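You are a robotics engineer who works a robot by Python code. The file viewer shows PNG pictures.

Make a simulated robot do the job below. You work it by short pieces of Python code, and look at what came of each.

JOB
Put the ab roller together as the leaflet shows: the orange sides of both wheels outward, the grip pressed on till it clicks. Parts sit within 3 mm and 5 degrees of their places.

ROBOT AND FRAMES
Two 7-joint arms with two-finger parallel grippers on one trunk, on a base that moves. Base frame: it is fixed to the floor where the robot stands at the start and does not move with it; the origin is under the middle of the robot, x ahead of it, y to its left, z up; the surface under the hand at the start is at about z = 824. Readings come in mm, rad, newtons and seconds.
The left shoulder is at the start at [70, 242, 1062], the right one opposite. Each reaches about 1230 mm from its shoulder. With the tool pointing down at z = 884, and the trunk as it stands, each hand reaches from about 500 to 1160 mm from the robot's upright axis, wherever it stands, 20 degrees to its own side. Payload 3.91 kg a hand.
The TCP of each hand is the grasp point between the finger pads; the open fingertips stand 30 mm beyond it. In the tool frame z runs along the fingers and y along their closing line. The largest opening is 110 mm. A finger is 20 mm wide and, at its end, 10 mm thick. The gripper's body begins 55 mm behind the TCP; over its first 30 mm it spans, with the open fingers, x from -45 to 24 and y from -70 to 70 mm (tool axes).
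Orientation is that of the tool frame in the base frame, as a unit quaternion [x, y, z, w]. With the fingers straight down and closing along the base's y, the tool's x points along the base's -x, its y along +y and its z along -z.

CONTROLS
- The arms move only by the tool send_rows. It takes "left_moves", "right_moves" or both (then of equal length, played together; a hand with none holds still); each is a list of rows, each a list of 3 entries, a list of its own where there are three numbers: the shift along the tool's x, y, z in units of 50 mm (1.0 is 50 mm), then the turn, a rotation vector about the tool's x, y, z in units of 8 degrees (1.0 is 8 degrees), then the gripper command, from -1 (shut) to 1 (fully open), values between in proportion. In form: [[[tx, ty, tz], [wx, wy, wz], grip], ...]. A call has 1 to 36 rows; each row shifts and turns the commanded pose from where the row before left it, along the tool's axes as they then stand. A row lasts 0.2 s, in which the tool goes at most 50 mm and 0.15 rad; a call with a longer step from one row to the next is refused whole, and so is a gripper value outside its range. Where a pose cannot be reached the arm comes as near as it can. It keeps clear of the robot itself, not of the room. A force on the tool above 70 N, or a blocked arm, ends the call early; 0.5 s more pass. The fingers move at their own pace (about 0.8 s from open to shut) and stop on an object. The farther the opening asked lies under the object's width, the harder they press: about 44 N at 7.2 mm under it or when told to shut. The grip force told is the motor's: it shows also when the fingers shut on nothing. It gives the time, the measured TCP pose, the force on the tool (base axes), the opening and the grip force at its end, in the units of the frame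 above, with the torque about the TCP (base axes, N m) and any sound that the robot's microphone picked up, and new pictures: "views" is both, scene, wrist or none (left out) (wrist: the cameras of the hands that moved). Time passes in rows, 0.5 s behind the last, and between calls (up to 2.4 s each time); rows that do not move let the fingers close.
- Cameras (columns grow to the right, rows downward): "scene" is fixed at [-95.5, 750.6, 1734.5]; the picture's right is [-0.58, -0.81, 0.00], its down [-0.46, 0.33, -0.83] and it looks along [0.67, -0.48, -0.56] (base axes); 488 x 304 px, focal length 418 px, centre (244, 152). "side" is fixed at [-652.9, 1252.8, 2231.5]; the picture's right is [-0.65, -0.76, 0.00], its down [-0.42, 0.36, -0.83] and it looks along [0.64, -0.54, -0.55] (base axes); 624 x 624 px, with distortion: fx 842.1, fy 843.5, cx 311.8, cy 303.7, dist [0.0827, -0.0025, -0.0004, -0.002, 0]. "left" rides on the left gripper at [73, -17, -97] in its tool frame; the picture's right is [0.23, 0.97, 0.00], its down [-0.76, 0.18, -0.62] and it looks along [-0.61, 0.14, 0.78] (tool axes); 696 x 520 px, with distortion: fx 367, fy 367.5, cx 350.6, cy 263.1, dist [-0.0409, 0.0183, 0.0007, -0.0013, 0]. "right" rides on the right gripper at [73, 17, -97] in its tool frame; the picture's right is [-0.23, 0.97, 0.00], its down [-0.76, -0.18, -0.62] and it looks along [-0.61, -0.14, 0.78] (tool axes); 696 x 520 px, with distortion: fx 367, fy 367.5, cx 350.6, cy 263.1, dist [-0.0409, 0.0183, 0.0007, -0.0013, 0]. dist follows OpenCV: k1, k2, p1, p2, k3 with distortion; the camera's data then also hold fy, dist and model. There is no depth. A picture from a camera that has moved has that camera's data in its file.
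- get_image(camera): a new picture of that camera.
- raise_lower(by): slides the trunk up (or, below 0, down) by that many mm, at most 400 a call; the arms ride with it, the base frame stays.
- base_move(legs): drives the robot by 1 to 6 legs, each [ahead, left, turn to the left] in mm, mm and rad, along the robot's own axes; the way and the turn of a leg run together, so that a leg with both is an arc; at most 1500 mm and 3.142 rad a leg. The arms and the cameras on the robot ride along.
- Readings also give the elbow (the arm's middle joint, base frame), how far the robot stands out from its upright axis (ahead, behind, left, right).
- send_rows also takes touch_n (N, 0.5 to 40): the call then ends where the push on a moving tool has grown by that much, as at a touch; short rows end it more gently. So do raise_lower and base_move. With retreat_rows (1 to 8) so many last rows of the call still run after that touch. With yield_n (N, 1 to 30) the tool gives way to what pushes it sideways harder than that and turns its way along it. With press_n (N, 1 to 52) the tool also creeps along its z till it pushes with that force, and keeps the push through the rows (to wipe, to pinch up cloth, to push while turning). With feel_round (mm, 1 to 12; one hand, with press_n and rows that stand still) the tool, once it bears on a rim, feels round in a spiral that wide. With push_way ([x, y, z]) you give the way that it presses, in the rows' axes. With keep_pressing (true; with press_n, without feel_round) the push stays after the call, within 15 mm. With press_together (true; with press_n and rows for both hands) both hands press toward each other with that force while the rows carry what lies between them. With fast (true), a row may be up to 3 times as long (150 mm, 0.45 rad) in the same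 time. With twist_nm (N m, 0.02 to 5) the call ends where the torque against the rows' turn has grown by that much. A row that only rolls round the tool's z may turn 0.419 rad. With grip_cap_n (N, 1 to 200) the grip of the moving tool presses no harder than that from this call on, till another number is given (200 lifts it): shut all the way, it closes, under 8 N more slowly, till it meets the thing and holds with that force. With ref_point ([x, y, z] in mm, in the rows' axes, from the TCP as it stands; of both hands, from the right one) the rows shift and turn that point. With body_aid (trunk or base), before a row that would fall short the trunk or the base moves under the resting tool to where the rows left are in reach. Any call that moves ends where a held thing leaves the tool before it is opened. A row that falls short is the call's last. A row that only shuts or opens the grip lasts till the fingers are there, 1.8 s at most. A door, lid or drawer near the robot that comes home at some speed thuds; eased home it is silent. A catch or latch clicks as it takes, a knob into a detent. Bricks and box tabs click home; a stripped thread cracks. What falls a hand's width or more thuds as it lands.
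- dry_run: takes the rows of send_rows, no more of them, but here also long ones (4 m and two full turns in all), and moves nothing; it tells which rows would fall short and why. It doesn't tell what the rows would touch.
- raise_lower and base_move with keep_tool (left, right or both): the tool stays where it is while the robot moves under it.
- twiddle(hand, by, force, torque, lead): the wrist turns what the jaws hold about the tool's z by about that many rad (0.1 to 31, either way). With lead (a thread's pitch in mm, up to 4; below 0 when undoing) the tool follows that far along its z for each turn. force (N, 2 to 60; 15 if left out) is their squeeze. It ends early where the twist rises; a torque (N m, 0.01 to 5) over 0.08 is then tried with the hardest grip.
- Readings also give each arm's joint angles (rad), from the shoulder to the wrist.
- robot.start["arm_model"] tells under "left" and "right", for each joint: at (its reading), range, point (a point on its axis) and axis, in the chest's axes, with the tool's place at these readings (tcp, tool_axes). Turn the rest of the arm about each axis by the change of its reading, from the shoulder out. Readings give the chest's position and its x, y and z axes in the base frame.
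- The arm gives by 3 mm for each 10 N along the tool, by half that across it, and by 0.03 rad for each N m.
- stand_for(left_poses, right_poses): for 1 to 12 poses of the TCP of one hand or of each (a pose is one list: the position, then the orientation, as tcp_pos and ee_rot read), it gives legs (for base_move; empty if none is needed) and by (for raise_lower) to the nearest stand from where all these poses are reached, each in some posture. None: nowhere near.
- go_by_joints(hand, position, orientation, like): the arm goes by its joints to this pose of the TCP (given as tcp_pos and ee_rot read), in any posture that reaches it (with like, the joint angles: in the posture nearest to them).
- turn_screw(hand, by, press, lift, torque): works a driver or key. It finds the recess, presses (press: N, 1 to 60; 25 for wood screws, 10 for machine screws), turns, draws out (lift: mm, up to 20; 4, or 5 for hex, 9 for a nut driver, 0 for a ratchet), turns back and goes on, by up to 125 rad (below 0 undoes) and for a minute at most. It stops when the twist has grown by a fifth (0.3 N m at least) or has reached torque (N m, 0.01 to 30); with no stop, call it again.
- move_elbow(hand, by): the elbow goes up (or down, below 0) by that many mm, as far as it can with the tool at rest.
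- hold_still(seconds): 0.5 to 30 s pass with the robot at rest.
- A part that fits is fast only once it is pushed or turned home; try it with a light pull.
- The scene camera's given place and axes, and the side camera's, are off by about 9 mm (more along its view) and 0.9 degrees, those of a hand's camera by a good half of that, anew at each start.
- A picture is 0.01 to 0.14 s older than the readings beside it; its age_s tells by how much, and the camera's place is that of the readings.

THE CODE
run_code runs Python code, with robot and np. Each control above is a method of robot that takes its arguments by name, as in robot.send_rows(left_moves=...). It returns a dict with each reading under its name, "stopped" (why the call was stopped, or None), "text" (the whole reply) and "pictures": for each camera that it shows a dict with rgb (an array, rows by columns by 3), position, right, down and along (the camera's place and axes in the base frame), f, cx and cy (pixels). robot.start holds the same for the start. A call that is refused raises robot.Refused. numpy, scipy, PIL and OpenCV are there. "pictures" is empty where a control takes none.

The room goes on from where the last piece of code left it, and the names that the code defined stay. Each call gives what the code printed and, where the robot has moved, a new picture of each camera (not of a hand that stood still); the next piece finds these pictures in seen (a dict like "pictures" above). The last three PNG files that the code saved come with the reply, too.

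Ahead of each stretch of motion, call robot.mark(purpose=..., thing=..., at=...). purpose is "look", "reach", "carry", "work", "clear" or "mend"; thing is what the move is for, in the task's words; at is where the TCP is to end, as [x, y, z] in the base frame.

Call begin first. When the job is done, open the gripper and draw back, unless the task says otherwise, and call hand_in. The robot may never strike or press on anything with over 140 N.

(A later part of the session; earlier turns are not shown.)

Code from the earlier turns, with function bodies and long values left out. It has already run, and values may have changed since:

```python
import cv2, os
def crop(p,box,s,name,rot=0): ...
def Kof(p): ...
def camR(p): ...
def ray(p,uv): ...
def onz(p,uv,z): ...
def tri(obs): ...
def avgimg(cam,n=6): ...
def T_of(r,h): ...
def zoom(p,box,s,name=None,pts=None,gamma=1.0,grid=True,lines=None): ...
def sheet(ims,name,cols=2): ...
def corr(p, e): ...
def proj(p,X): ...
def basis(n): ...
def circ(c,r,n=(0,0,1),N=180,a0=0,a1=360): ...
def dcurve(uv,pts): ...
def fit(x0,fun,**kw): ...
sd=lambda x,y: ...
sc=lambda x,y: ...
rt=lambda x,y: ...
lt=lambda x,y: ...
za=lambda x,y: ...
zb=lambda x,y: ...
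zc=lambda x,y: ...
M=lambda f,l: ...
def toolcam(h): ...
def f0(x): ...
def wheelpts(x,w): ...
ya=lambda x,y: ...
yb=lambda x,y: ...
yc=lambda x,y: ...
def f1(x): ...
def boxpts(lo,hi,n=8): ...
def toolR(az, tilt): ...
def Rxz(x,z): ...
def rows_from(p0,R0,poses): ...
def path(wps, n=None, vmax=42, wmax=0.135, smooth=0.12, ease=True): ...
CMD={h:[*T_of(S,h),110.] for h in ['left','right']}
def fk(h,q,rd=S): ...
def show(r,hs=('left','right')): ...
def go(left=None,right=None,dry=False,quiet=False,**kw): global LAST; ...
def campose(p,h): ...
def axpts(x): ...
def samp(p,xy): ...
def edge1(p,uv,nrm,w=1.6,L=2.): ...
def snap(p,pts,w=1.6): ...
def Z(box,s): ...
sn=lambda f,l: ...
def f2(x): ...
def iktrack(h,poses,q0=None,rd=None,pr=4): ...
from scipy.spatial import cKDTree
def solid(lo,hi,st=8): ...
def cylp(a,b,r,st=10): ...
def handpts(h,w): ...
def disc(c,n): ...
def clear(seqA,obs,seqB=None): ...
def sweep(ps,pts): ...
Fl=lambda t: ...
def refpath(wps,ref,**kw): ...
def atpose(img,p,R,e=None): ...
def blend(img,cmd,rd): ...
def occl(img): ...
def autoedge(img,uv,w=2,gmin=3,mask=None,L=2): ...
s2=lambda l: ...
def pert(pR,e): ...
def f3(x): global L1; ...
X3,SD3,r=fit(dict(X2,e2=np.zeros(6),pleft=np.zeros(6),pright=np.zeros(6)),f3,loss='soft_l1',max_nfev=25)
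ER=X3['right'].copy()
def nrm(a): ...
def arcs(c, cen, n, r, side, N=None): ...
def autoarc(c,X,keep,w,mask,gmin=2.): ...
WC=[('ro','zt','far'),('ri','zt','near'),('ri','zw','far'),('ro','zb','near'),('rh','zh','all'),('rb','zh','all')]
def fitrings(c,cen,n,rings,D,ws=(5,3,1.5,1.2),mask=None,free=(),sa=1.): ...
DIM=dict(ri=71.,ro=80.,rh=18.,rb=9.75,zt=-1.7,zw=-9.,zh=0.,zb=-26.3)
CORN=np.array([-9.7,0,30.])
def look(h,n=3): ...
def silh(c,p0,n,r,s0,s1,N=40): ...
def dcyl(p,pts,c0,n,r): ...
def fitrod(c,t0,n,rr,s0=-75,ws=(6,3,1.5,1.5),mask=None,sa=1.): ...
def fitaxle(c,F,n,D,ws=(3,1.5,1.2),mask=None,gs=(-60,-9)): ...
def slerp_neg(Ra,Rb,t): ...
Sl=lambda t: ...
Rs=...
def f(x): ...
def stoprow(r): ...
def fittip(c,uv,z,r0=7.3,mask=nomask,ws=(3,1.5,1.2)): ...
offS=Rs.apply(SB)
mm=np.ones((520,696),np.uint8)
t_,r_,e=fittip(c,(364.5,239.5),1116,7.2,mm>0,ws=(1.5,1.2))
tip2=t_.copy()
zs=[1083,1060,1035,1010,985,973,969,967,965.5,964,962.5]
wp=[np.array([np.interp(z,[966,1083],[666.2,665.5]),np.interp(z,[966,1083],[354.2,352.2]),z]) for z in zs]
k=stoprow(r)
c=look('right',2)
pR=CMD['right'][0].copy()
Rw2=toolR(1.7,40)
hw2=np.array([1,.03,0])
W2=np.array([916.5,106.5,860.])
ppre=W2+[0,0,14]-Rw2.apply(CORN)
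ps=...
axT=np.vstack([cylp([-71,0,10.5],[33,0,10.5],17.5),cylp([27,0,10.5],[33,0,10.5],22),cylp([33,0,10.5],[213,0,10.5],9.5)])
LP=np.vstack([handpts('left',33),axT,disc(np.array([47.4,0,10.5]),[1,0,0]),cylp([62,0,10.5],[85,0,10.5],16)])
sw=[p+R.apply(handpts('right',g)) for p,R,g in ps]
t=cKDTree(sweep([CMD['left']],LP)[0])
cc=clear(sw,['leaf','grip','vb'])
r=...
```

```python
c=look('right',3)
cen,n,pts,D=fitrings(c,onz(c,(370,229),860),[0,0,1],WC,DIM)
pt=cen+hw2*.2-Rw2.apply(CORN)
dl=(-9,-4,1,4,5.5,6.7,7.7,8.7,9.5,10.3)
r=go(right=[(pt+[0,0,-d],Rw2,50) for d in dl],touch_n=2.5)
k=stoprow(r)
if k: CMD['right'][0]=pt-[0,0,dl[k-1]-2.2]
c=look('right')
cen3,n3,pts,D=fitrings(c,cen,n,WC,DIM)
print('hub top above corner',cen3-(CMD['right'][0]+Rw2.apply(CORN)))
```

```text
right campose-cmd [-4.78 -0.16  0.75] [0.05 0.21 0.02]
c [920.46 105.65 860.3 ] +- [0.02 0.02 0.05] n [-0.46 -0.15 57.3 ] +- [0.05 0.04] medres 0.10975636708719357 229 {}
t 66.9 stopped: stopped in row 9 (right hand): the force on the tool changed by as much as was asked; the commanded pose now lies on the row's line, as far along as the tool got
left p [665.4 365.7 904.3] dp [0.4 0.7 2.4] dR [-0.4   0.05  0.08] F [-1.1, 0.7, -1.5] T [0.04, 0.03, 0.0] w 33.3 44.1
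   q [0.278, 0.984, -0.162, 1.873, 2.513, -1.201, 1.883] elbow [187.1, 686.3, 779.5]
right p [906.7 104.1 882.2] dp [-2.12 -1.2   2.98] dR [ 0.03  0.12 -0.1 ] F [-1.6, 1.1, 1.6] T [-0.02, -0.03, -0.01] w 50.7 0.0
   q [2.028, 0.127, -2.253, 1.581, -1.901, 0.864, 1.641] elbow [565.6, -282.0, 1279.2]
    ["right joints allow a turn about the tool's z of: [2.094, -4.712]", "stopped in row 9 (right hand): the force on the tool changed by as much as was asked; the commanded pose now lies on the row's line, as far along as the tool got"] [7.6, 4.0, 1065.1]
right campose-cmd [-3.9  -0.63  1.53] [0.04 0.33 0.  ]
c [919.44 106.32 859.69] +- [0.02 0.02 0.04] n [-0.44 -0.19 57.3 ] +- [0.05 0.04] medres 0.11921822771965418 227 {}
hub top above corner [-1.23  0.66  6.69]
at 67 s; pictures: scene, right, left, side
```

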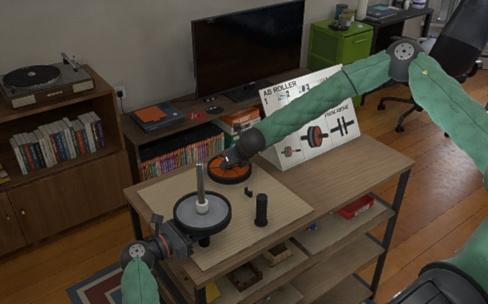

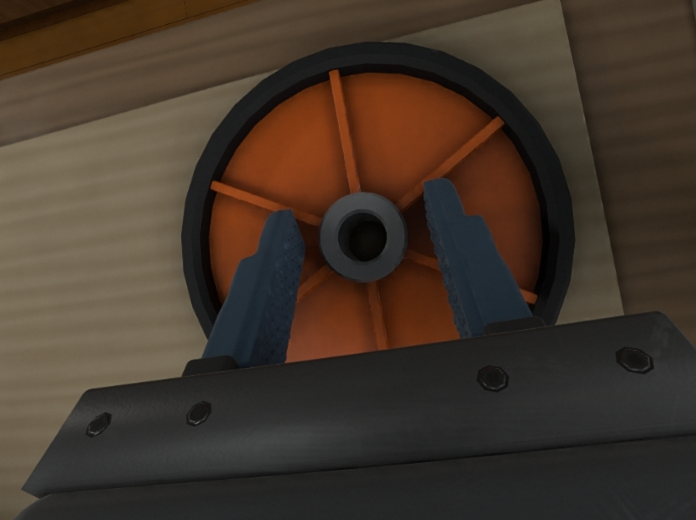

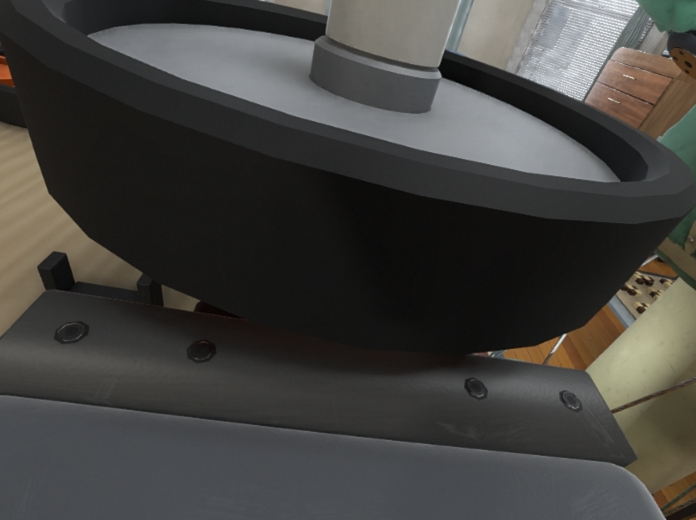

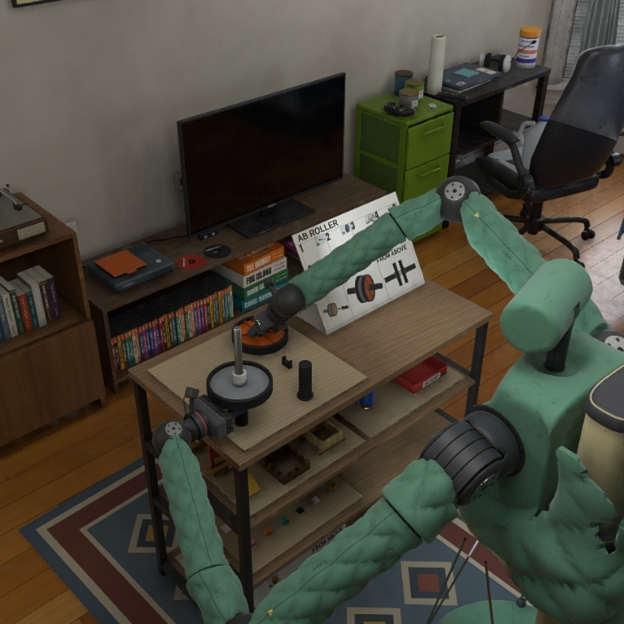

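```python
p0=CMD['right'][0].copy()
r=go(right=[(p0,Rw2,0)])
c=look('right',2)
cen4,n4,pts,D=fitrings(c,cen3,n3,WC,DIM)
print('hub top above corner',cen4-(p0+Rw2.apply(CORN)))
HUB2=Rw2.inv().apply(cen4-p0);HN2=Rw2.inv().apply(n4);HB2=HUB2-28*HN2
Rt=toolR(70,40);tip2=np.array([666,352.3,1116.]);b0=p0+Rw2.apply(HB2)
ps=refpath([(b0,Rw2,0),(b0+[-3,3,90],toolR(8,40),0),(np.array([790,250,1145]),toolR(50,40),0),(tip2+[8,-8,34],Rt,0),(tip2+[0,0,9],Rt,0)],HB2,n=22,smooth=.07)
sw=sweep(ps,np.vstack([handpts('right',35),disc(HUB2-14*HN2,HN2)]))
dd=[round(t.query(a)[0].min()) for a in sw];print(dd);cc=clear(sw,['leaf','grip','vb']);print(cc)
if 33<r['right_gripper_width']<38 and min(dd[:-3])>18:
    robot.mark(purpose='carry',thing='second wheel onto the axle, orange side outward',at=(tip2+[0,0,-128]-Rt.apply(HB2)).tolist())
    r=go(right=ps)
    c=look('right',5)
    pR=CMD['right'][0]
    cen5,n5,pts,D=fitrings(c,pR+Rt.apply(HUB2),Rt.apply(HN2),WC,DIM,ws=(2,1.2));print(cen5-pR-Rt.apply(HUB2))
    zoom(c,(310,185,415,290),9,'b.png',gamma=.5,pts=proj(c,circ(tip2,7.2,N=24)))
```

```text
t 68.2 stopped: None
left p [665.5 365.5 904.3] dp [0.5 0.5 2.4] dR [-0.23 -0.    0.14] F [-1.5, 0.3, -1.6] T [0.03, 0.01, -0.01] w 33.3 44.2
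   q [0.278, 0.984, -0.162, 1.873, 2.513, -1.201, 1.881] elbow [189.0, 689.1, 778.1]
right p [906.1 104.8 883.5] dp [-2.72 -0.5   1.28] dR [ 0.03  0.23 -0.1 ] F [0.4, 0.7, 0.5] T [-0.04, 0.11, -0.01] w 35.4 44.0
   q [2.026, 0.127, -2.253, 1.58, -1.895, 0.864, 1.637] elbow [565.6, -282.0, 1279.2]
    ["right joints allow a turn about the tool's z of: [2.094, -4.712]"] [7.8, 3.8, 1065.2]
right campose-cmd [-2.78 -0.53  1.73] [ 0.05  0.39 -0.09]
c [918.91 105.69 859.59] +- [0.02 0.02 0.04] n [-0.61 -0.16 57.3 ] +- [0.05 0.04] medres 0.17811584026801375 227 {}
hub top above corner [-1.75  0.03  6.59]
[153, 153, 156, 159, 159, 154, 144, 132, 125, 124, 128, 123, 105, 87, 70, 51, 37, 35, 36, 30, 22, 15]
{'leaf': (76, 2), 'grip': (129, 0), 'vb': (53, 1)}
t 73.0 stopped: None
left p [665.6 365.3 904.3] dp [0.6 0.3 2.4] dR [-0.11 -0.    0.25] F [-0.2, 1.1, -1.3] T [0.0, -0.02, 0.01] w 33.3 44.7
   q [0.279, 0.984, -0.164, 1.873, 2.513, -1.199, 1.883] elbow [188.1, 690.1, 777.3]
right p [ 661.3  344.  1176.9] dp [-1.29  1.53  1.27] dR [ 0.08  0.5  -0.44] F [0.3, 0.1, -2.3] T [-0.04, 0.04, -0.01] w 35.4 43.7
   q [2.089, 0.12, -1.644, 1.646, -1.293, 0.859, 0.374] elbow [542.1, -271.4, 1327.0]
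    ["right joints allow a turn about the tool's z of: [3.84, -3.316]"] [8.6, 4.3, 1063.4]
right campose-cmd [-0.57  2.88  1.6 ] [ 0.06  0.6  -0.26]
c [ 665.98  351.97 1152.97] +- [0.03 0.02 0.04] n [-0.03 -0.62 57.3 ] +- [0.05 0.05] medres 0.17898749258576324 221 {}
[ 0.02 -0.03 -0.02]
at 73 s; pictures: scene, right, side, b.png
```

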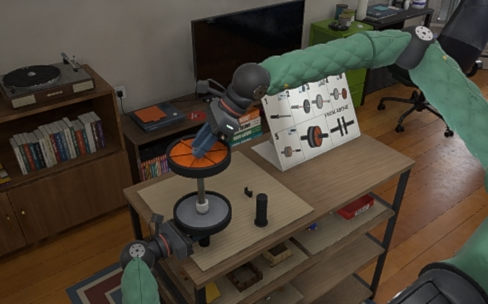

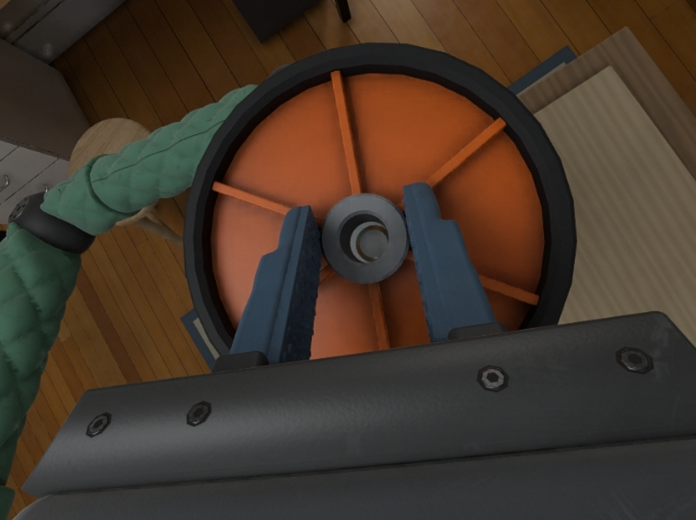

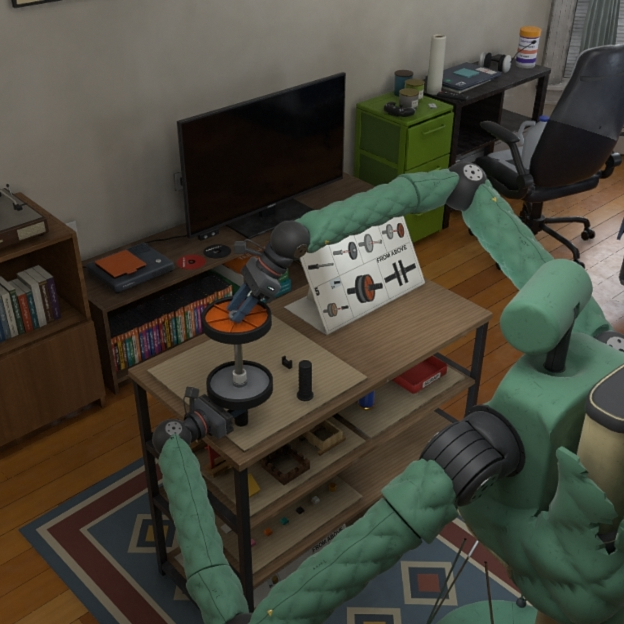

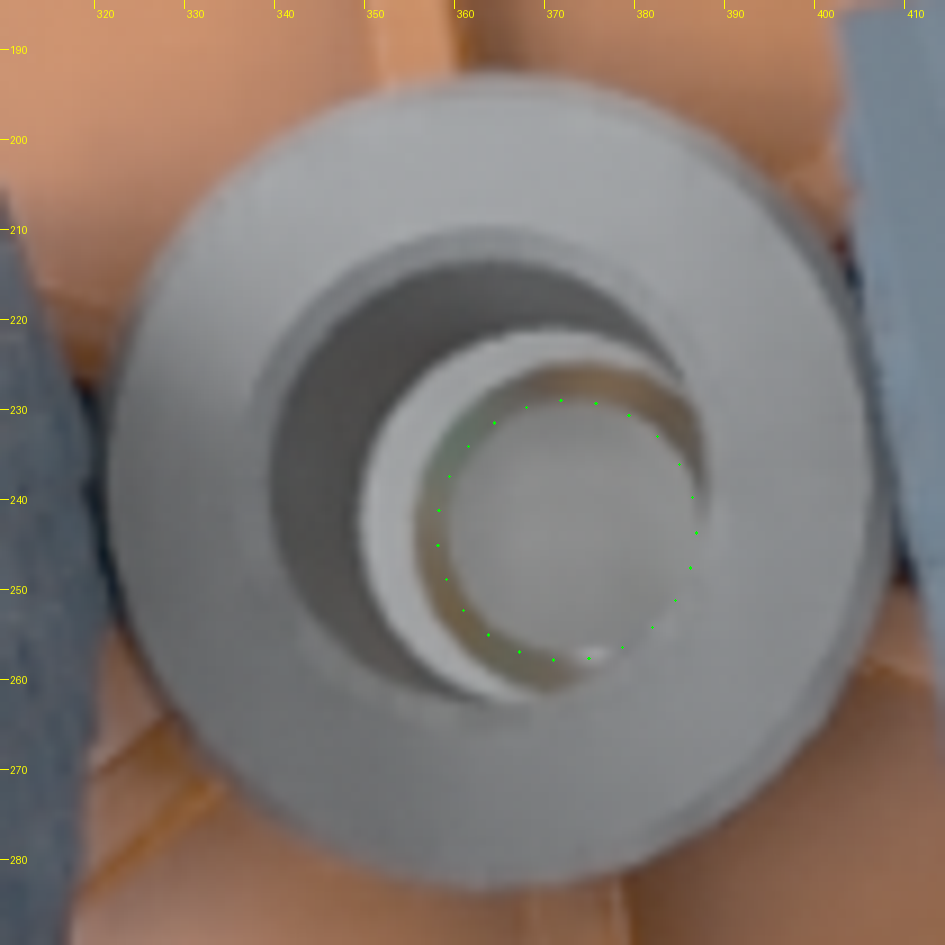

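```python
mm=np.ones((520,696),np.uint8);cv2.circle(mm,(364,238),22,0,-1)
t_,r_,e=fittip(c,(373.5,243),1116,7.2,mm>0,ws=(1.5,1.2))
offW=Rt.apply(HB2)
zs=[1121,1117.5,1114,1110,1103,1090,1065,1040,1015,1000,994,991.5,989.5,988,986.5,985,983.5]
wp=[np.array([np.interp(z,[989,1105],[666.5,t_[0]]),np.interp(z,[989,1105],[353.6,t_[1]]),z]) for z in zs]
r=go(right=[(w-offW,Rt,0) for w in wp],touch_n=5)
k=stoprow(r);print(k)
if k: CMD['right'][0]=wp[k-1]-offW+[0,0,2.5]
cl=look('left',2);c=look('right',3)
pR=CMD['right'][0]
cen5,n5,pts,D=fitrings(c,pR+Rt.apply(HUB2),Rt.apply(HN2),WC[:4],DIM,ws=(3,2,1.2));print(cen5-pR-Rt.apply(HUB2))
```

```text
tip [ 666.45  352.18 1116.  ] r 7.0048222112587455 44 0.06873956745468907
t 79.9 stopped: stopped in row 16 (right hand): the force on the tool changed by as much as was asked; the commanded pose now lies on the row's line, as far along as the tool got
left p [665.5 365.3 904.3] dp [0.5 0.3 2.4] dR [-0.11 -0.    0.25] F [-0.9, -0.3, -0.8] T [0.06, 0.02, -0.03] w 33.3 44.4
   q [0.279, 0.983, -0.164, 1.873, 2.512, -1.199, 1.881] elbow [188.1, 690.1, 777.3]
right p [ 663.3  346.4 1041. ] dp [0.21 2.63 6.87] dR [ 0.13  0.35 -0.32] F [0.5, 0.8, 0.9] T [0.01, -0.06, 0.03] w 35.4 44.1
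   q [2.012, 0.105, -1.789, 1.74, -1.484, 0.696, 0.506] elbow [564.1, -262.1, 1284.2]
    ["right joints allow a turn about the tool's z of: [3.84, -3.491]", "stopped in row 16 (right hand): the force on the tool changed by as much as was asked; the commanded pose now lies on the row's line, as far along as the tool got"] [8.2, 3.5, 1064.8]
16
left campose-cmd [-1.34 -1.76  1.72] [-0.13  0.01  0.17]
right campose-cmd [-1.14  1.92  4.33] [ 0.02  0.36 -0.35]
c [ 666.64  353.1  1015.41] +- [0.29 0.19 0.08] n [ 0.17 -0.88 57.29] +- [0.36 0.24] medres 0.19304030718131973 155 {}
[ 0.18 -0.19 -0.09]
at 80 s; pictures: scene, right, left, side
```

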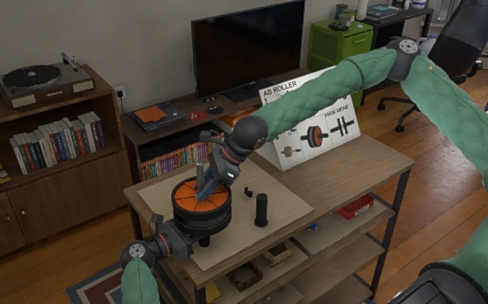

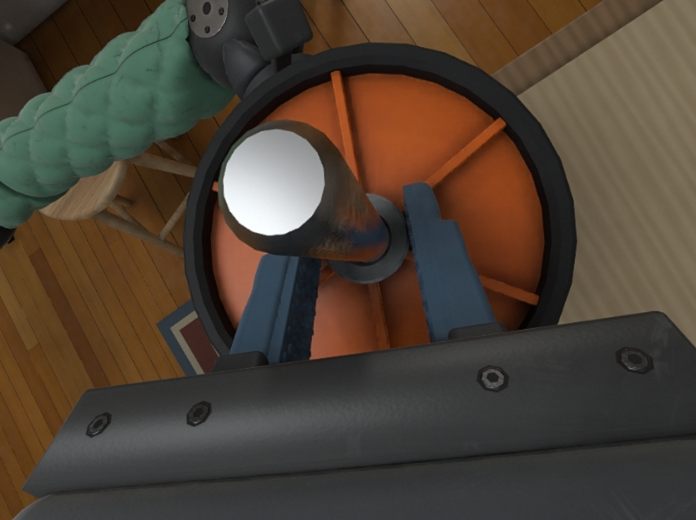

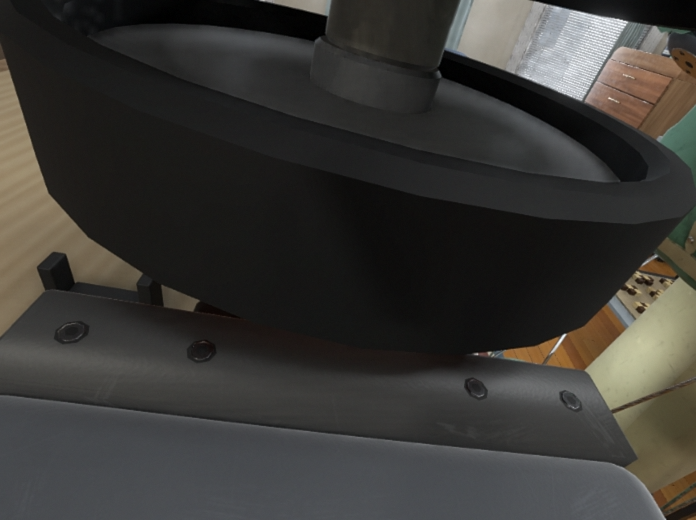

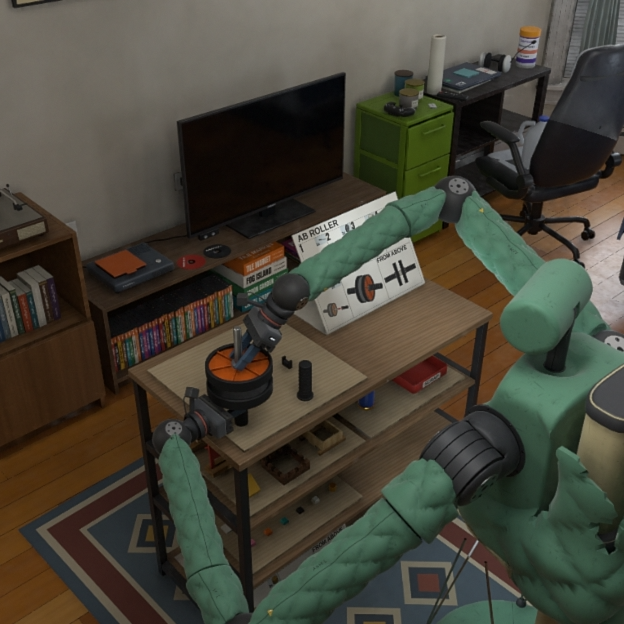

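```python
CMD['right'][0]=CMD['right'][0]+[0,0,1.0]
pR=CMD['right'][0].copy();u=np.array([np.cos(np.radians(70)),np.sin(np.radians(70)),0])
Rg=toolR(65,0);G=np.array([644.,170,936]);pgp=G+[0,0,45]
LP=np.vstack([LP,disc(np.array([98.,0,10.5]),[1,0,0])]);t=cKDTree(sweep([CMD['left']],LP)[0])
ps=[(pR,Rt,56)]+path([(pR,Rt,56),(pR-u*25+[0,0,25],Rt,56),(pR-u*90+[0,0,40],toolR(68,32),58),(pgp+[0,0,55],toolR(65,4),62),(pgp,Rg,62)],n=15,smooth=.08)
sw=[p+R.apply(handpts('right',g)) for p,R,g in ps+[(G-[0,0,45],Rg,62)]]
dd=[round(t.query(a)[0].min()) for a in sw];print(dd);cc=clear(sw[:-1],['leaf','grip','vb']);print(cc)
if min(dd[4:])>=18 and cc['grip'][0]>=12:
    robot.mark(purpose='reach',thing='loose grip',at=(G-[0,0,45]).tolist())
    r=go(right=ps)
    c=look('right',4)
    zoom(c,(270,80,470,290),5,'b.png',gamma=.5,pts=proj(c,np.vstack([circ(G,17.5,N=30),circ(G-[0,0,98.5],22,N=30)])))
```

```text
[4, 4, 15, 25, 31, 34, 40, 39, 43, 51, 63, 75, 84, 87, 69, 60, 18]
{'leaf': (247, 15), 'grip': (20, 15), 'vb': (118, 15)}
t 83.9 stopped: None
left p [665.5 365.4 904.3] dp [0.5 0.4 2.4] dR [-0.34 -0.01  0.25] F [0.1, 0.0, -1.3] T [-0.03, 0.01, 0.0] w 33.3 44.2
   q [0.278, 0.983, -0.162, 1.871, 2.513, -1.201, 1.881] elbow [188.1, 690.1, 777.3]
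right p [643.4 173.3 984.5] dp [-0.6  3.3  3.5] dR [ 0.25  0.03 -0.16] F [0.4, -0.1, -0.2] T [-0.01, -0.01, 0.03] w 62.2 0.0
   q [2.066, 0.185, -1.892, 1.796, -1.131, 1.265, 0.332] elbow [548.8, -308.2, 1306.2]
    ["right joints allow a turn about the tool's z of: [3.316, -3.316]"] [8.3, 3.1, 1064.7]
right campose-cmd [-2.55  0.76  4.3 ] [ 0.1   0.12 -0.07]
at 84 s; pictures: scene, right, left, side, b.png
```

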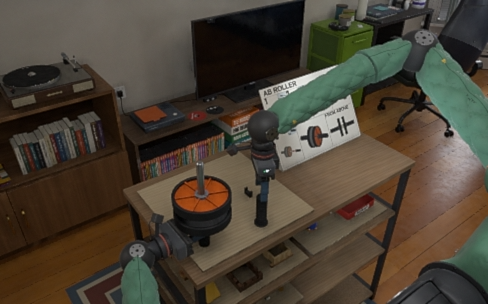

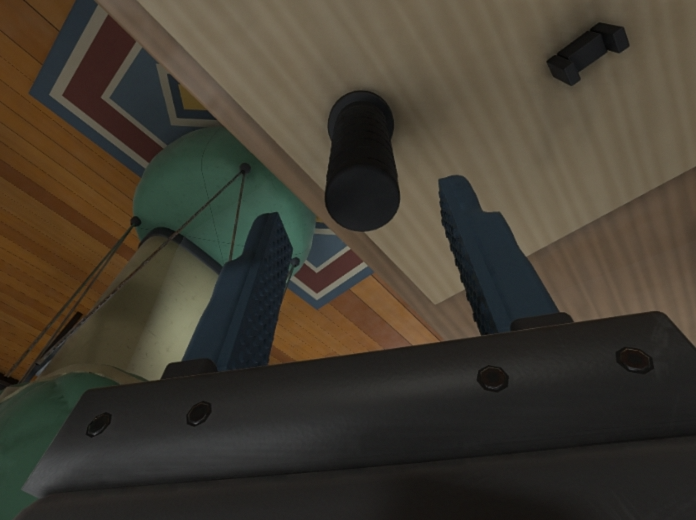

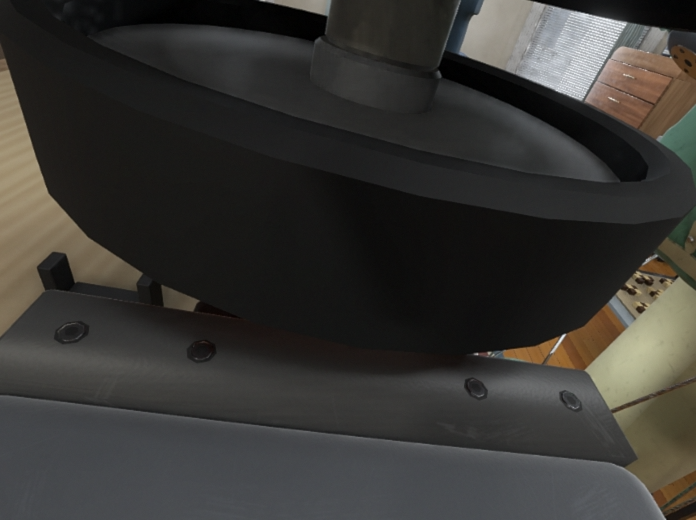

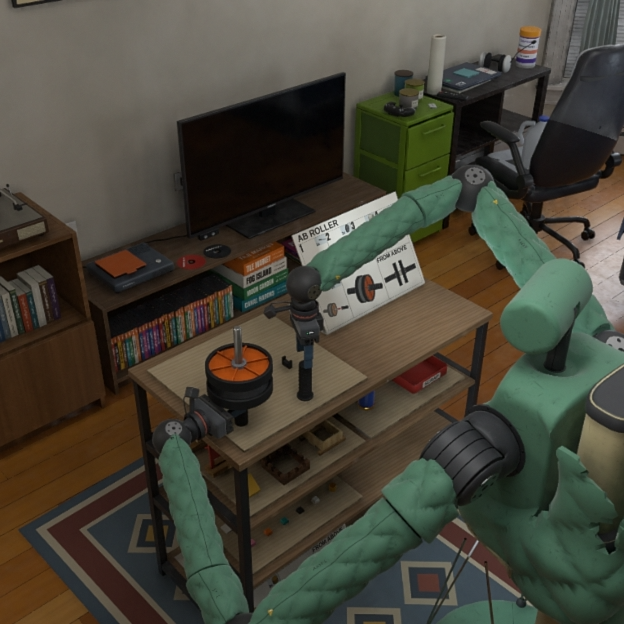

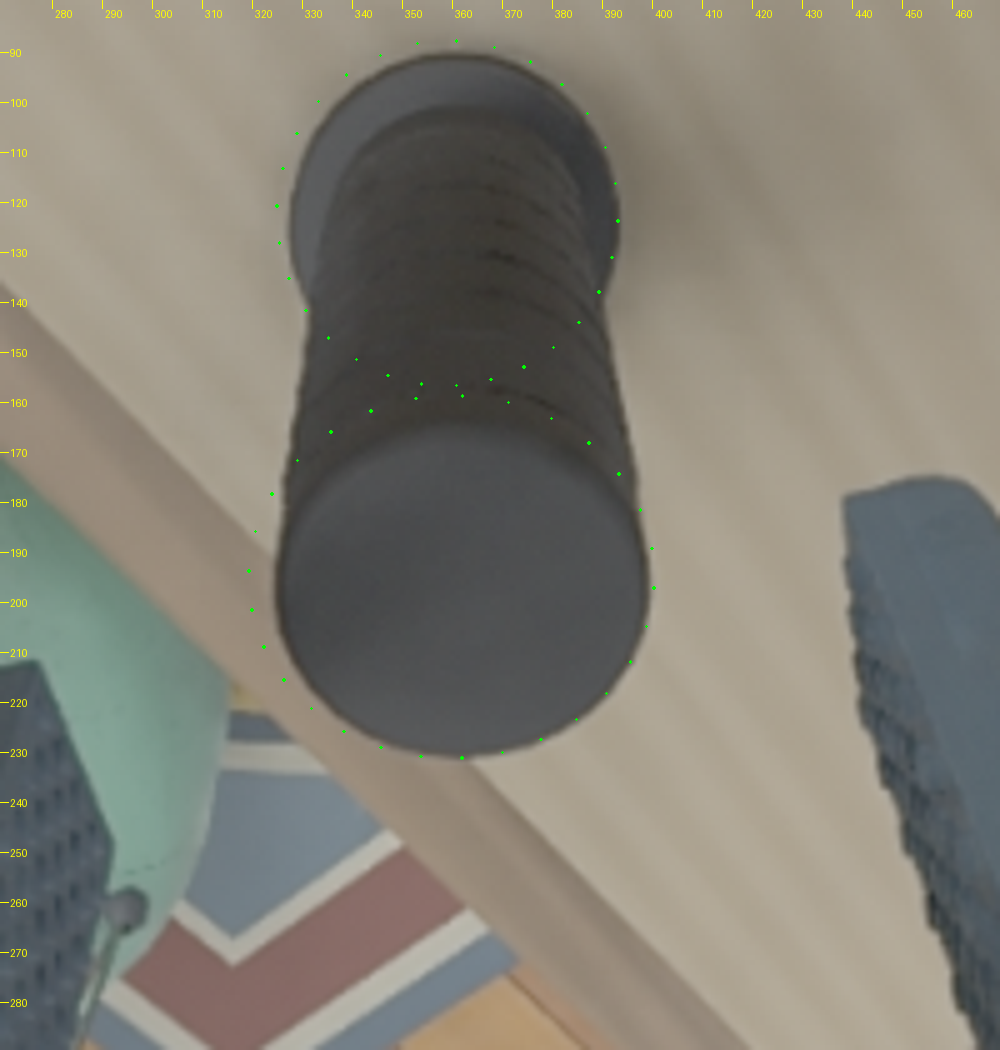

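```python
CMD['right'][0]=CMD['right'][0]+[-.7,1.3,3.2]
c=atpose(c,*CMD['right'][:2],ER)
def fitgrip(c,B,n,D,ws=(5,2.5,1.5,1.2),zfix=None,free=(),sa=1e-4,top=True,ss=(10,98)):
    mask=occl(c);D=dict(D);B=np.array(B,float);n=np.array(n,float)
    for w in ws:
        X,k=arcs(c,B+n*.6,n,D['rf'],'near',N=90);e0=autoarc(c,X,k,w,mask,4)
        X,k=arcs(c,B+n*D['L'],n,D['rg'],'far',N=90);e1=autoarc(c,X,k&top,w,mask,4)
        e2=np.vstack([autoarc(c,X,np.ones(len(X),bool),w,mask,5) for X in silh(c,B,n,D['rg'],*ss,40)])
        a,b,n=basis(n)
        def f(x):
            nn=n+a*x['a'][0]+b*x['a'][1];nn/=np.linalg.norm(nn);B=x['B'];d=dict(D,**{k:x[k] for k in free})
            o=[dcurve(proj(c,circ(B+nn*.6,d['rf'],nn)),e0)/.25,dcyl(c,e2,B,nn,d['rg'])/.6,x['a']/sa]
            if len(e1): o.append(dcurve(proj(c,circ(B+nn*d['L'],d['rg'],nn)),e1)/.3)
            if zfix: o.append((B[2]-zfix)/.05)
            return o
        x,s_,r=fit(dict(B=B,a=np.zeros(2),**{k:D[k] for k in free}),f,loss='soft_l1')
        B=x['B'];n=n+a*x['a'][0]+b*x['a'][1];n/=np.linalg.norm(n);D.update({k:x[k] for k in free})
    print('B',B,s_['B'],n*57.3,{k:round(float(v),2) for k,v in D.items()},np.median(abs(r.fun))*.25,len(e0),len(e1),len(e2))
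    return B,n,D,np.vstack([e0,e1,e2])
B,n,DG,pts=fitgrip(c,[644.5,170,832],[0,0,1],dict(rf=21.5,rg=17.,L=103.),zfix=832,free=('rf','rg','L'))
pg=np.array([B[0],B[1],832+60])
ps=path([CMD['right'],(pg+[0,0,65],Rg,62),(pg,Rg,58)],n=6)+[(pg,Rg,0)]
r=go(right=ps)
c=look('right',4)
B2,n,DG2,pts=fitgrip(c,B,[0,0,1],DG,zfix=832,free=('rf',),top=False,ss=(8,25))
zoom(c,(260,110,470,370),4.5,'b.png',gamma=.5,pts=np.vstack([pts,proj(c,circ(B2+[0,0,DG['L']],DG['rg'],N=30))]))
```

```text
B [642.19 168.28 832.  ] [0.19 0.27 0.05] [ 0.  -0.  57.3] {'rf': 21.95, 'rg': 17.17, 'L': 102.88} 0.10969871234976697 24 43 65
t 86.2 stopped: None
left p [665.5 365.4 904.2] dp [0.5 0.4 2.3] dR [-0.34 -0.01  0.02] F [0.5, -0.3, -1.3] T [-0.06, 0.0, 0.02] w 33.3 44.0
   q [0.278, 0.983, -0.162, 1.873, 2.513, -1.199, 1.881] elbow [188.1, 690.1, 777.3]
right p [640.7 168.7 892.5] dp [-1.49  0.42  0.5 ] dR [0.13 0.22 0.09] F [-0.3, 1.7, 2.6] T [0.06, -0.08, 0.02] w 32.9 44.2
   q [1.986, 0.164, -1.97, 1.827, -1.232, 1.168, 0.379] elbow [570.0, -296.0, 1266.8]
    ["right joints allow a turn about the tool's z of: [3.142, -3.316]"] [8.2, 3.3, 1064.4]
right campose-cmd [-3.32  0.27  0.67] [-0.07  0.24 -0.06]
B [642.36 169.02 832.  ] [0.1  0.11 0.05] [-0.   0.  57.3] {'rf': 21.88, 'rg': 17.17, 'L': 102.88} 0.10490345448743488 28 0 40
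at 86 s; pictures: scene, right, left, side, b.png
```

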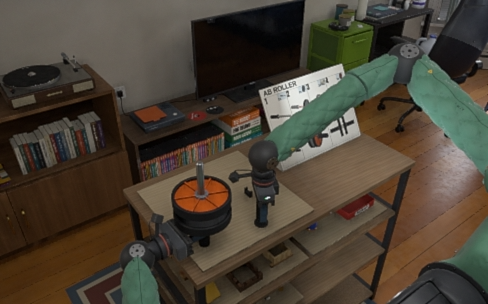

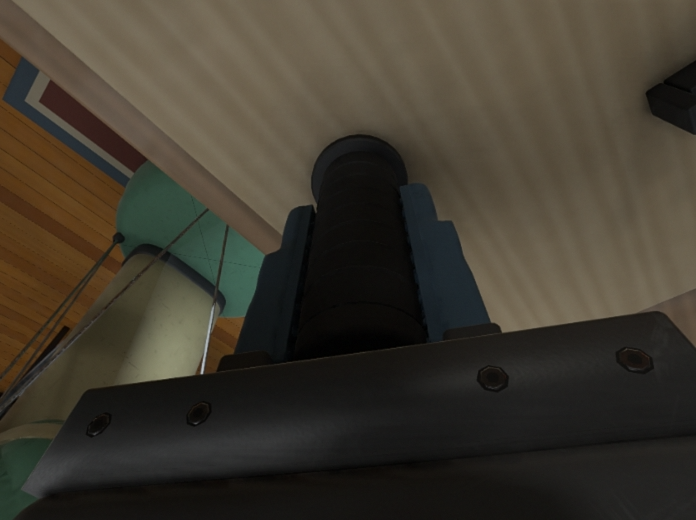

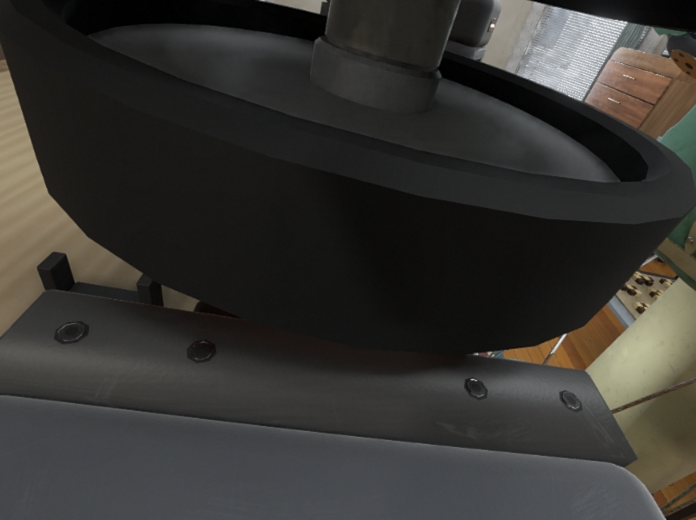

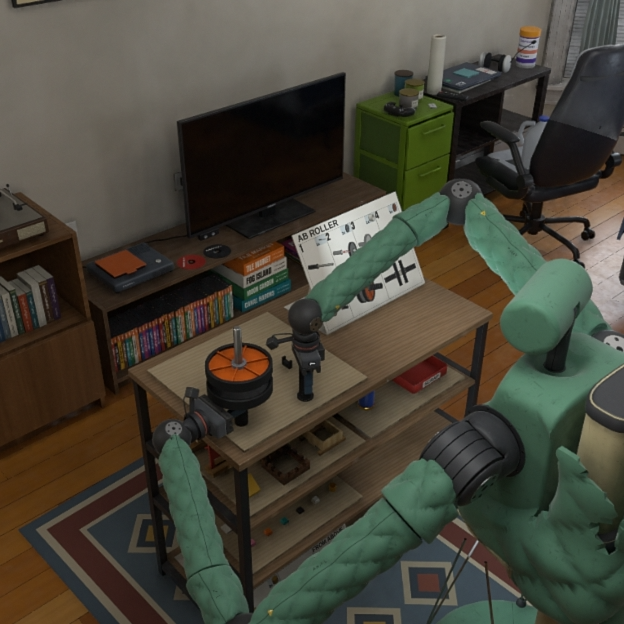

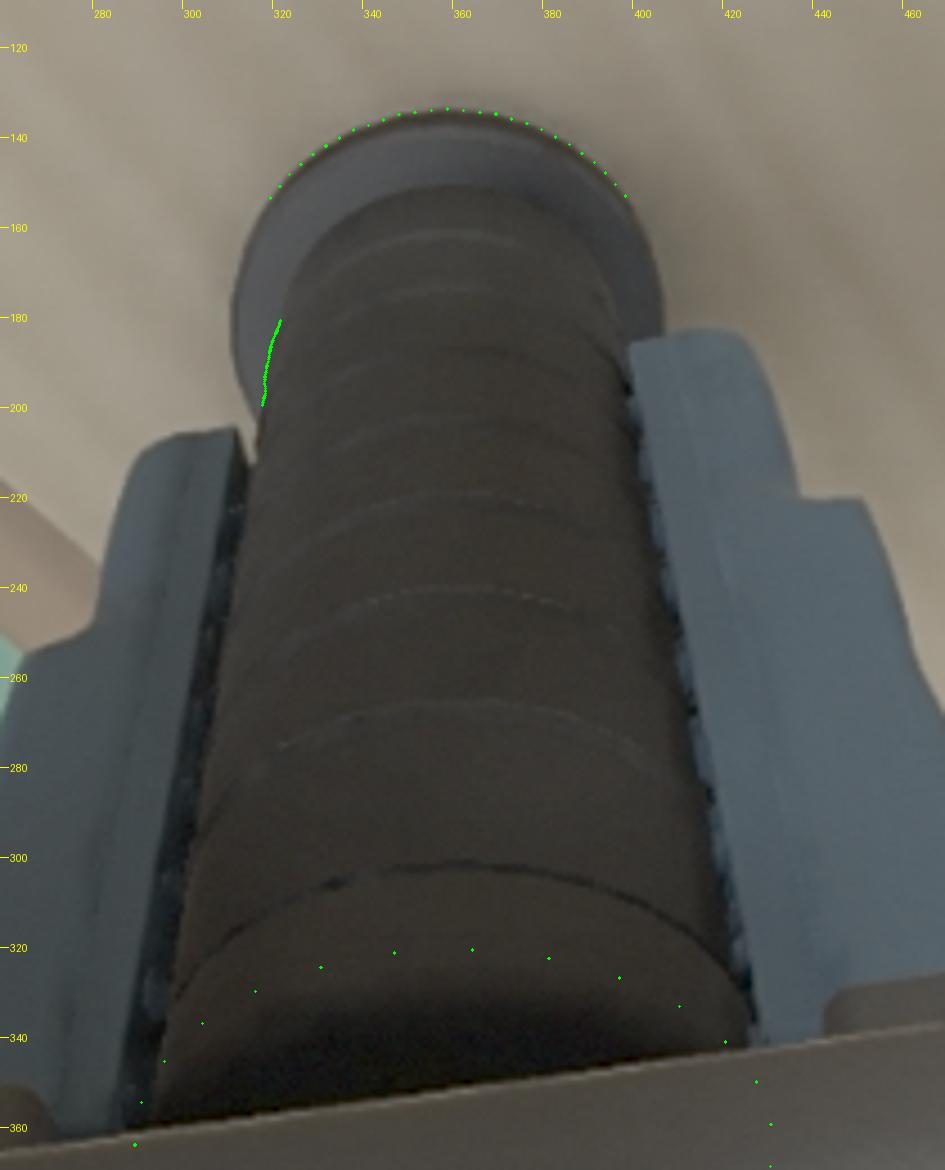

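```python
p0=CMD['right'][0].copy();GB=Rg.inv().apply(B2-p0);print(GB)
Rv=toolR(91.7,0);tip2=np.array([666,353.8,1118.])
pa=tip2+[0,0,40]-Rv.apply(GB)
ps=path([CMD['right'],(p0+[0,0,170],Rg,0),(pa+[-10,-85,0],toolR(85,0),0),(pa,Rv,0)],n=15,smooth=.1)
sw=sweep(ps,np.vstack([handpts('right',33),cylp(GB,GB-[0,0,103],22)]))
dd=[round(t.query(a)[0].min()) for a in sw];print(dd)
robot.mark(purpose='carry',thing='loose grip onto the axle',at=(tip2+[0,0,-98]-Rv.apply(GB)).tolist())
if min(dd)>=17:
    r=go(right=ps)
    c=look('right',5)
    zoom(c,(240,0,480,230),5,'b.png',gamma=.6,pts=proj(c,np.vstack([circ(tip2,7.1,N=24),circ(tip2+[0,0,40.6],21.88,N=40)])))
```

```text
[ 0.73 -0.15 60.  ]
[19, 28, 46, 74, 86, 80, 70, 68, 81, 83, 67, 53, 44, 43, 45]
t 89.7 stopped: None
left p [665.6 365.2 904.3] dp [0.6 0.2 2.4] dR [-0.34 -0.01  0.25] F [0.6, 0.4, -2.0] T [-0.01, -0.01, -0.02] w 33.3 43.8
   q [0.281, 0.983, -0.166, 1.873, 2.512, -1.199, 1.885] elbow [190.1, 691.4, 779.4]
right p [ 665.3  352.7 1214.9] dp [-0.87 -0.37 -3.1 ] dR [-0.    0.32 -0.4 ] F [0.1, -0.5, -1.1] T [0.0, 0.01, 0.01] w 32.9 44.2
   q [2.157, -0.141, -1.642, 1.199, -0.977, 1.637, -0.253] elbow [510.7, -130.6, 1351.5]
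    ["right joints allow a turn about the tool's z of: [2.793, -2.793]"] [8.0, 4.8, 1064.6]
right campose-cmd [-0.37 -0.37 -1.01] [-0.08  0.33 -0.4 ]
at 90 s; pictures: scene, right, left, side, b.png
```

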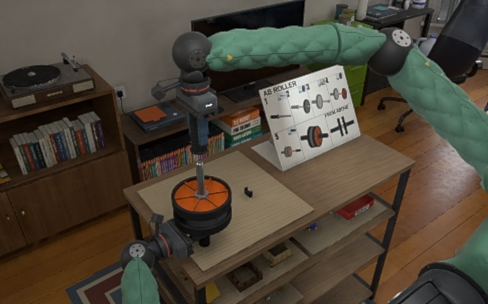

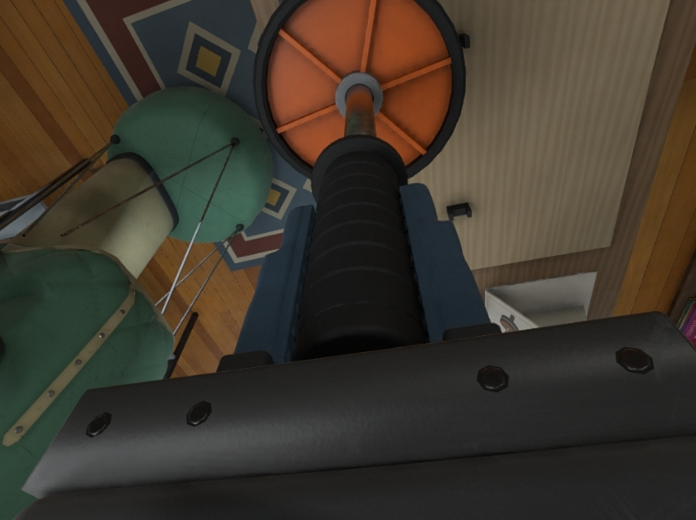

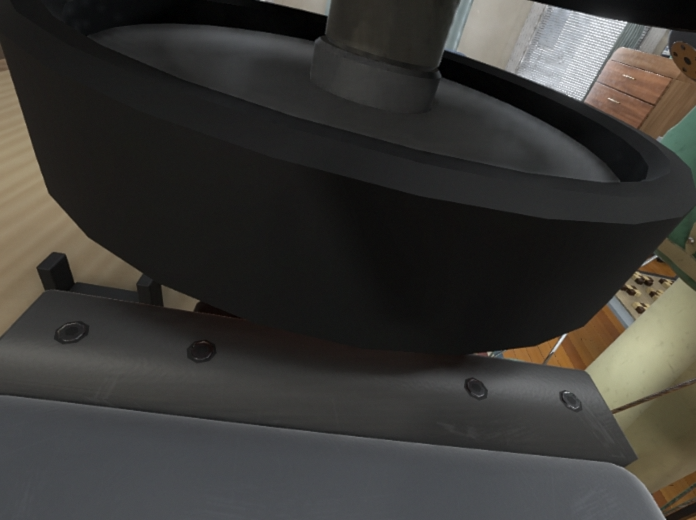

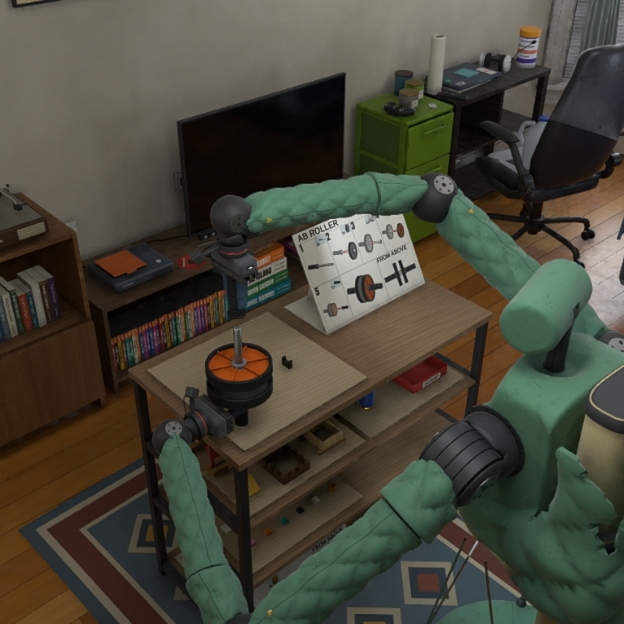

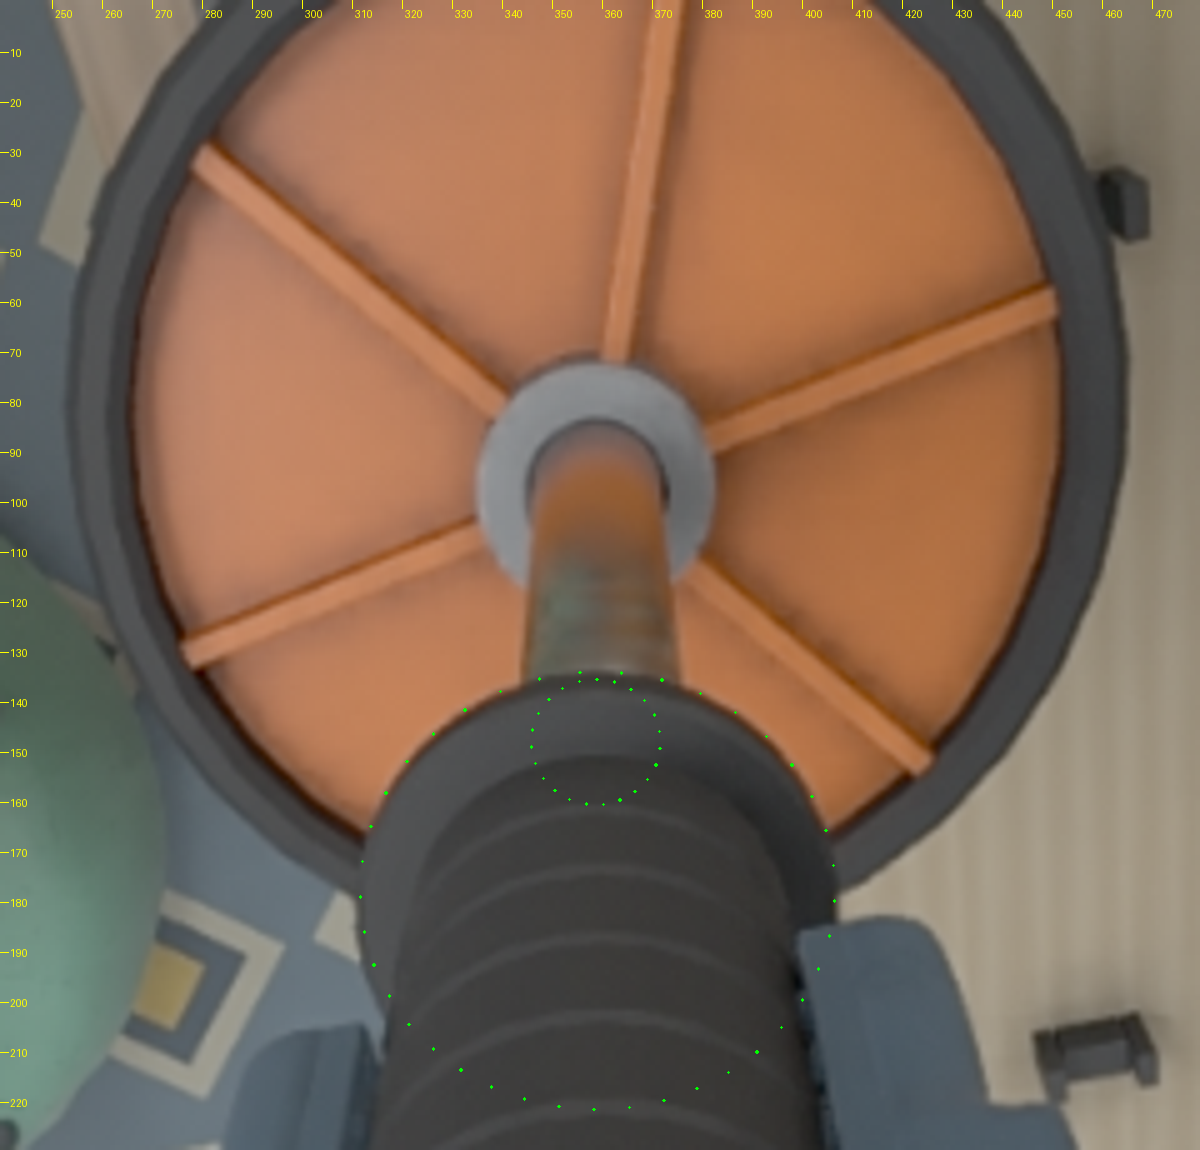

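```python
mm=occl(c).astype(np.uint8);cv2.circle(mm,(359,181),52,1,-1);cv2.rectangle(mm,(342,100),(378,140),1,-1)
w2,n2,pts,_=fitrings(c,onz(c,(358.5,96),1019),[0,0,1],WC[:3]+[('rh','zh','all')],DIM,ws=(4,2,1.2),mask=mm>0,sa=.02)
mm=np.zeros((520,696),np.uint8);cv2.circle(mm,(359,181),50,1,-1)
e=np.vstack([autoarc(c,X,np.ones(len(X),bool),2,mm>0,3) for X in silh(c,w2,[0,0,1],9.4,10,90,40)])
x,s_,r=fit(dict(o=0.,a=0.,r=9.4),lambda x:[dcyl(c,e,w2+[x['o'],0,0],[x['a'],-.008,1],x['r'])/.3],loss='soft_l1');print(x,s_,'tip',w2+[x['o']+x['a']*98,-.8,98])
S3,_=avgimg('side',8);cs_=corr(S3,X3['side'])
gb=CMD['right'][0]+Rv.apply(GB);rv=cs_['right']
for nm,b,r0,s0,s1 in(('grip',gb,17.2,12,28),('flange',gb,22,1,4),('rod',np.array([666,353.8,1018]),9.4,55,92),('rodlow',np.array([666,353.8,1018]),9.4,10,45)):
    e=np.vstack([autoarc(cs_,X,np.ones(len(X),bool),2.2,np.zeros((624,624),bool),2) for X in silh(cs_,b,[0,0,1],r0,s0,s1,12)])
    x,s_,r=fit(dict(o=0.,r=r0),lambda x:[dcyl(cs_,e,b+rv*x['o'],[0,0,1],x['r'])/.3],loss='soft_l1');print(nm,x,len(e))
zoom(cs_,(205,275,275,375),10,'a.png',gamma=.5,pts=proj(cs_,[[666,353.8,z] for z in range(1018,1200,10)]))
```

```text
c [ 666.62  355.51 1021.23] +- [0.05 0.06 0.12] n [ 0.02 -0.52 57.3 ] +- [0.13 0.16] medres 0.10040470575193183 133 {}
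{'o': np.float64(0.14665478675434737), 'a': np.float64(0.0015602110822330103), 'r': np.float64(9.442554870394265)} {'o': np.float64(0.08537576514830372), 'a': np.float64(0.0015625519686888565), 'r': np.float64(0.02700394080030863)} tip [ 666.92  354.71 1119.23]
grip {'o': np.float64(1.3337971928637526), 'r': np.float64(19.255053799997977)} 14
flange {'o': np.float64(0.02768570221804476), 'r': np.float64(20.02673048529286)} 24
rod {'o': np.float64(0.16777621882742294), 'r': np.float64(6.45601885864474)} 24
rodlow {'o': np.float64(-0.42813387197247466), 'r': np.float64(8.39707681736204)} 24
at 90 s; pictures: a.png
```

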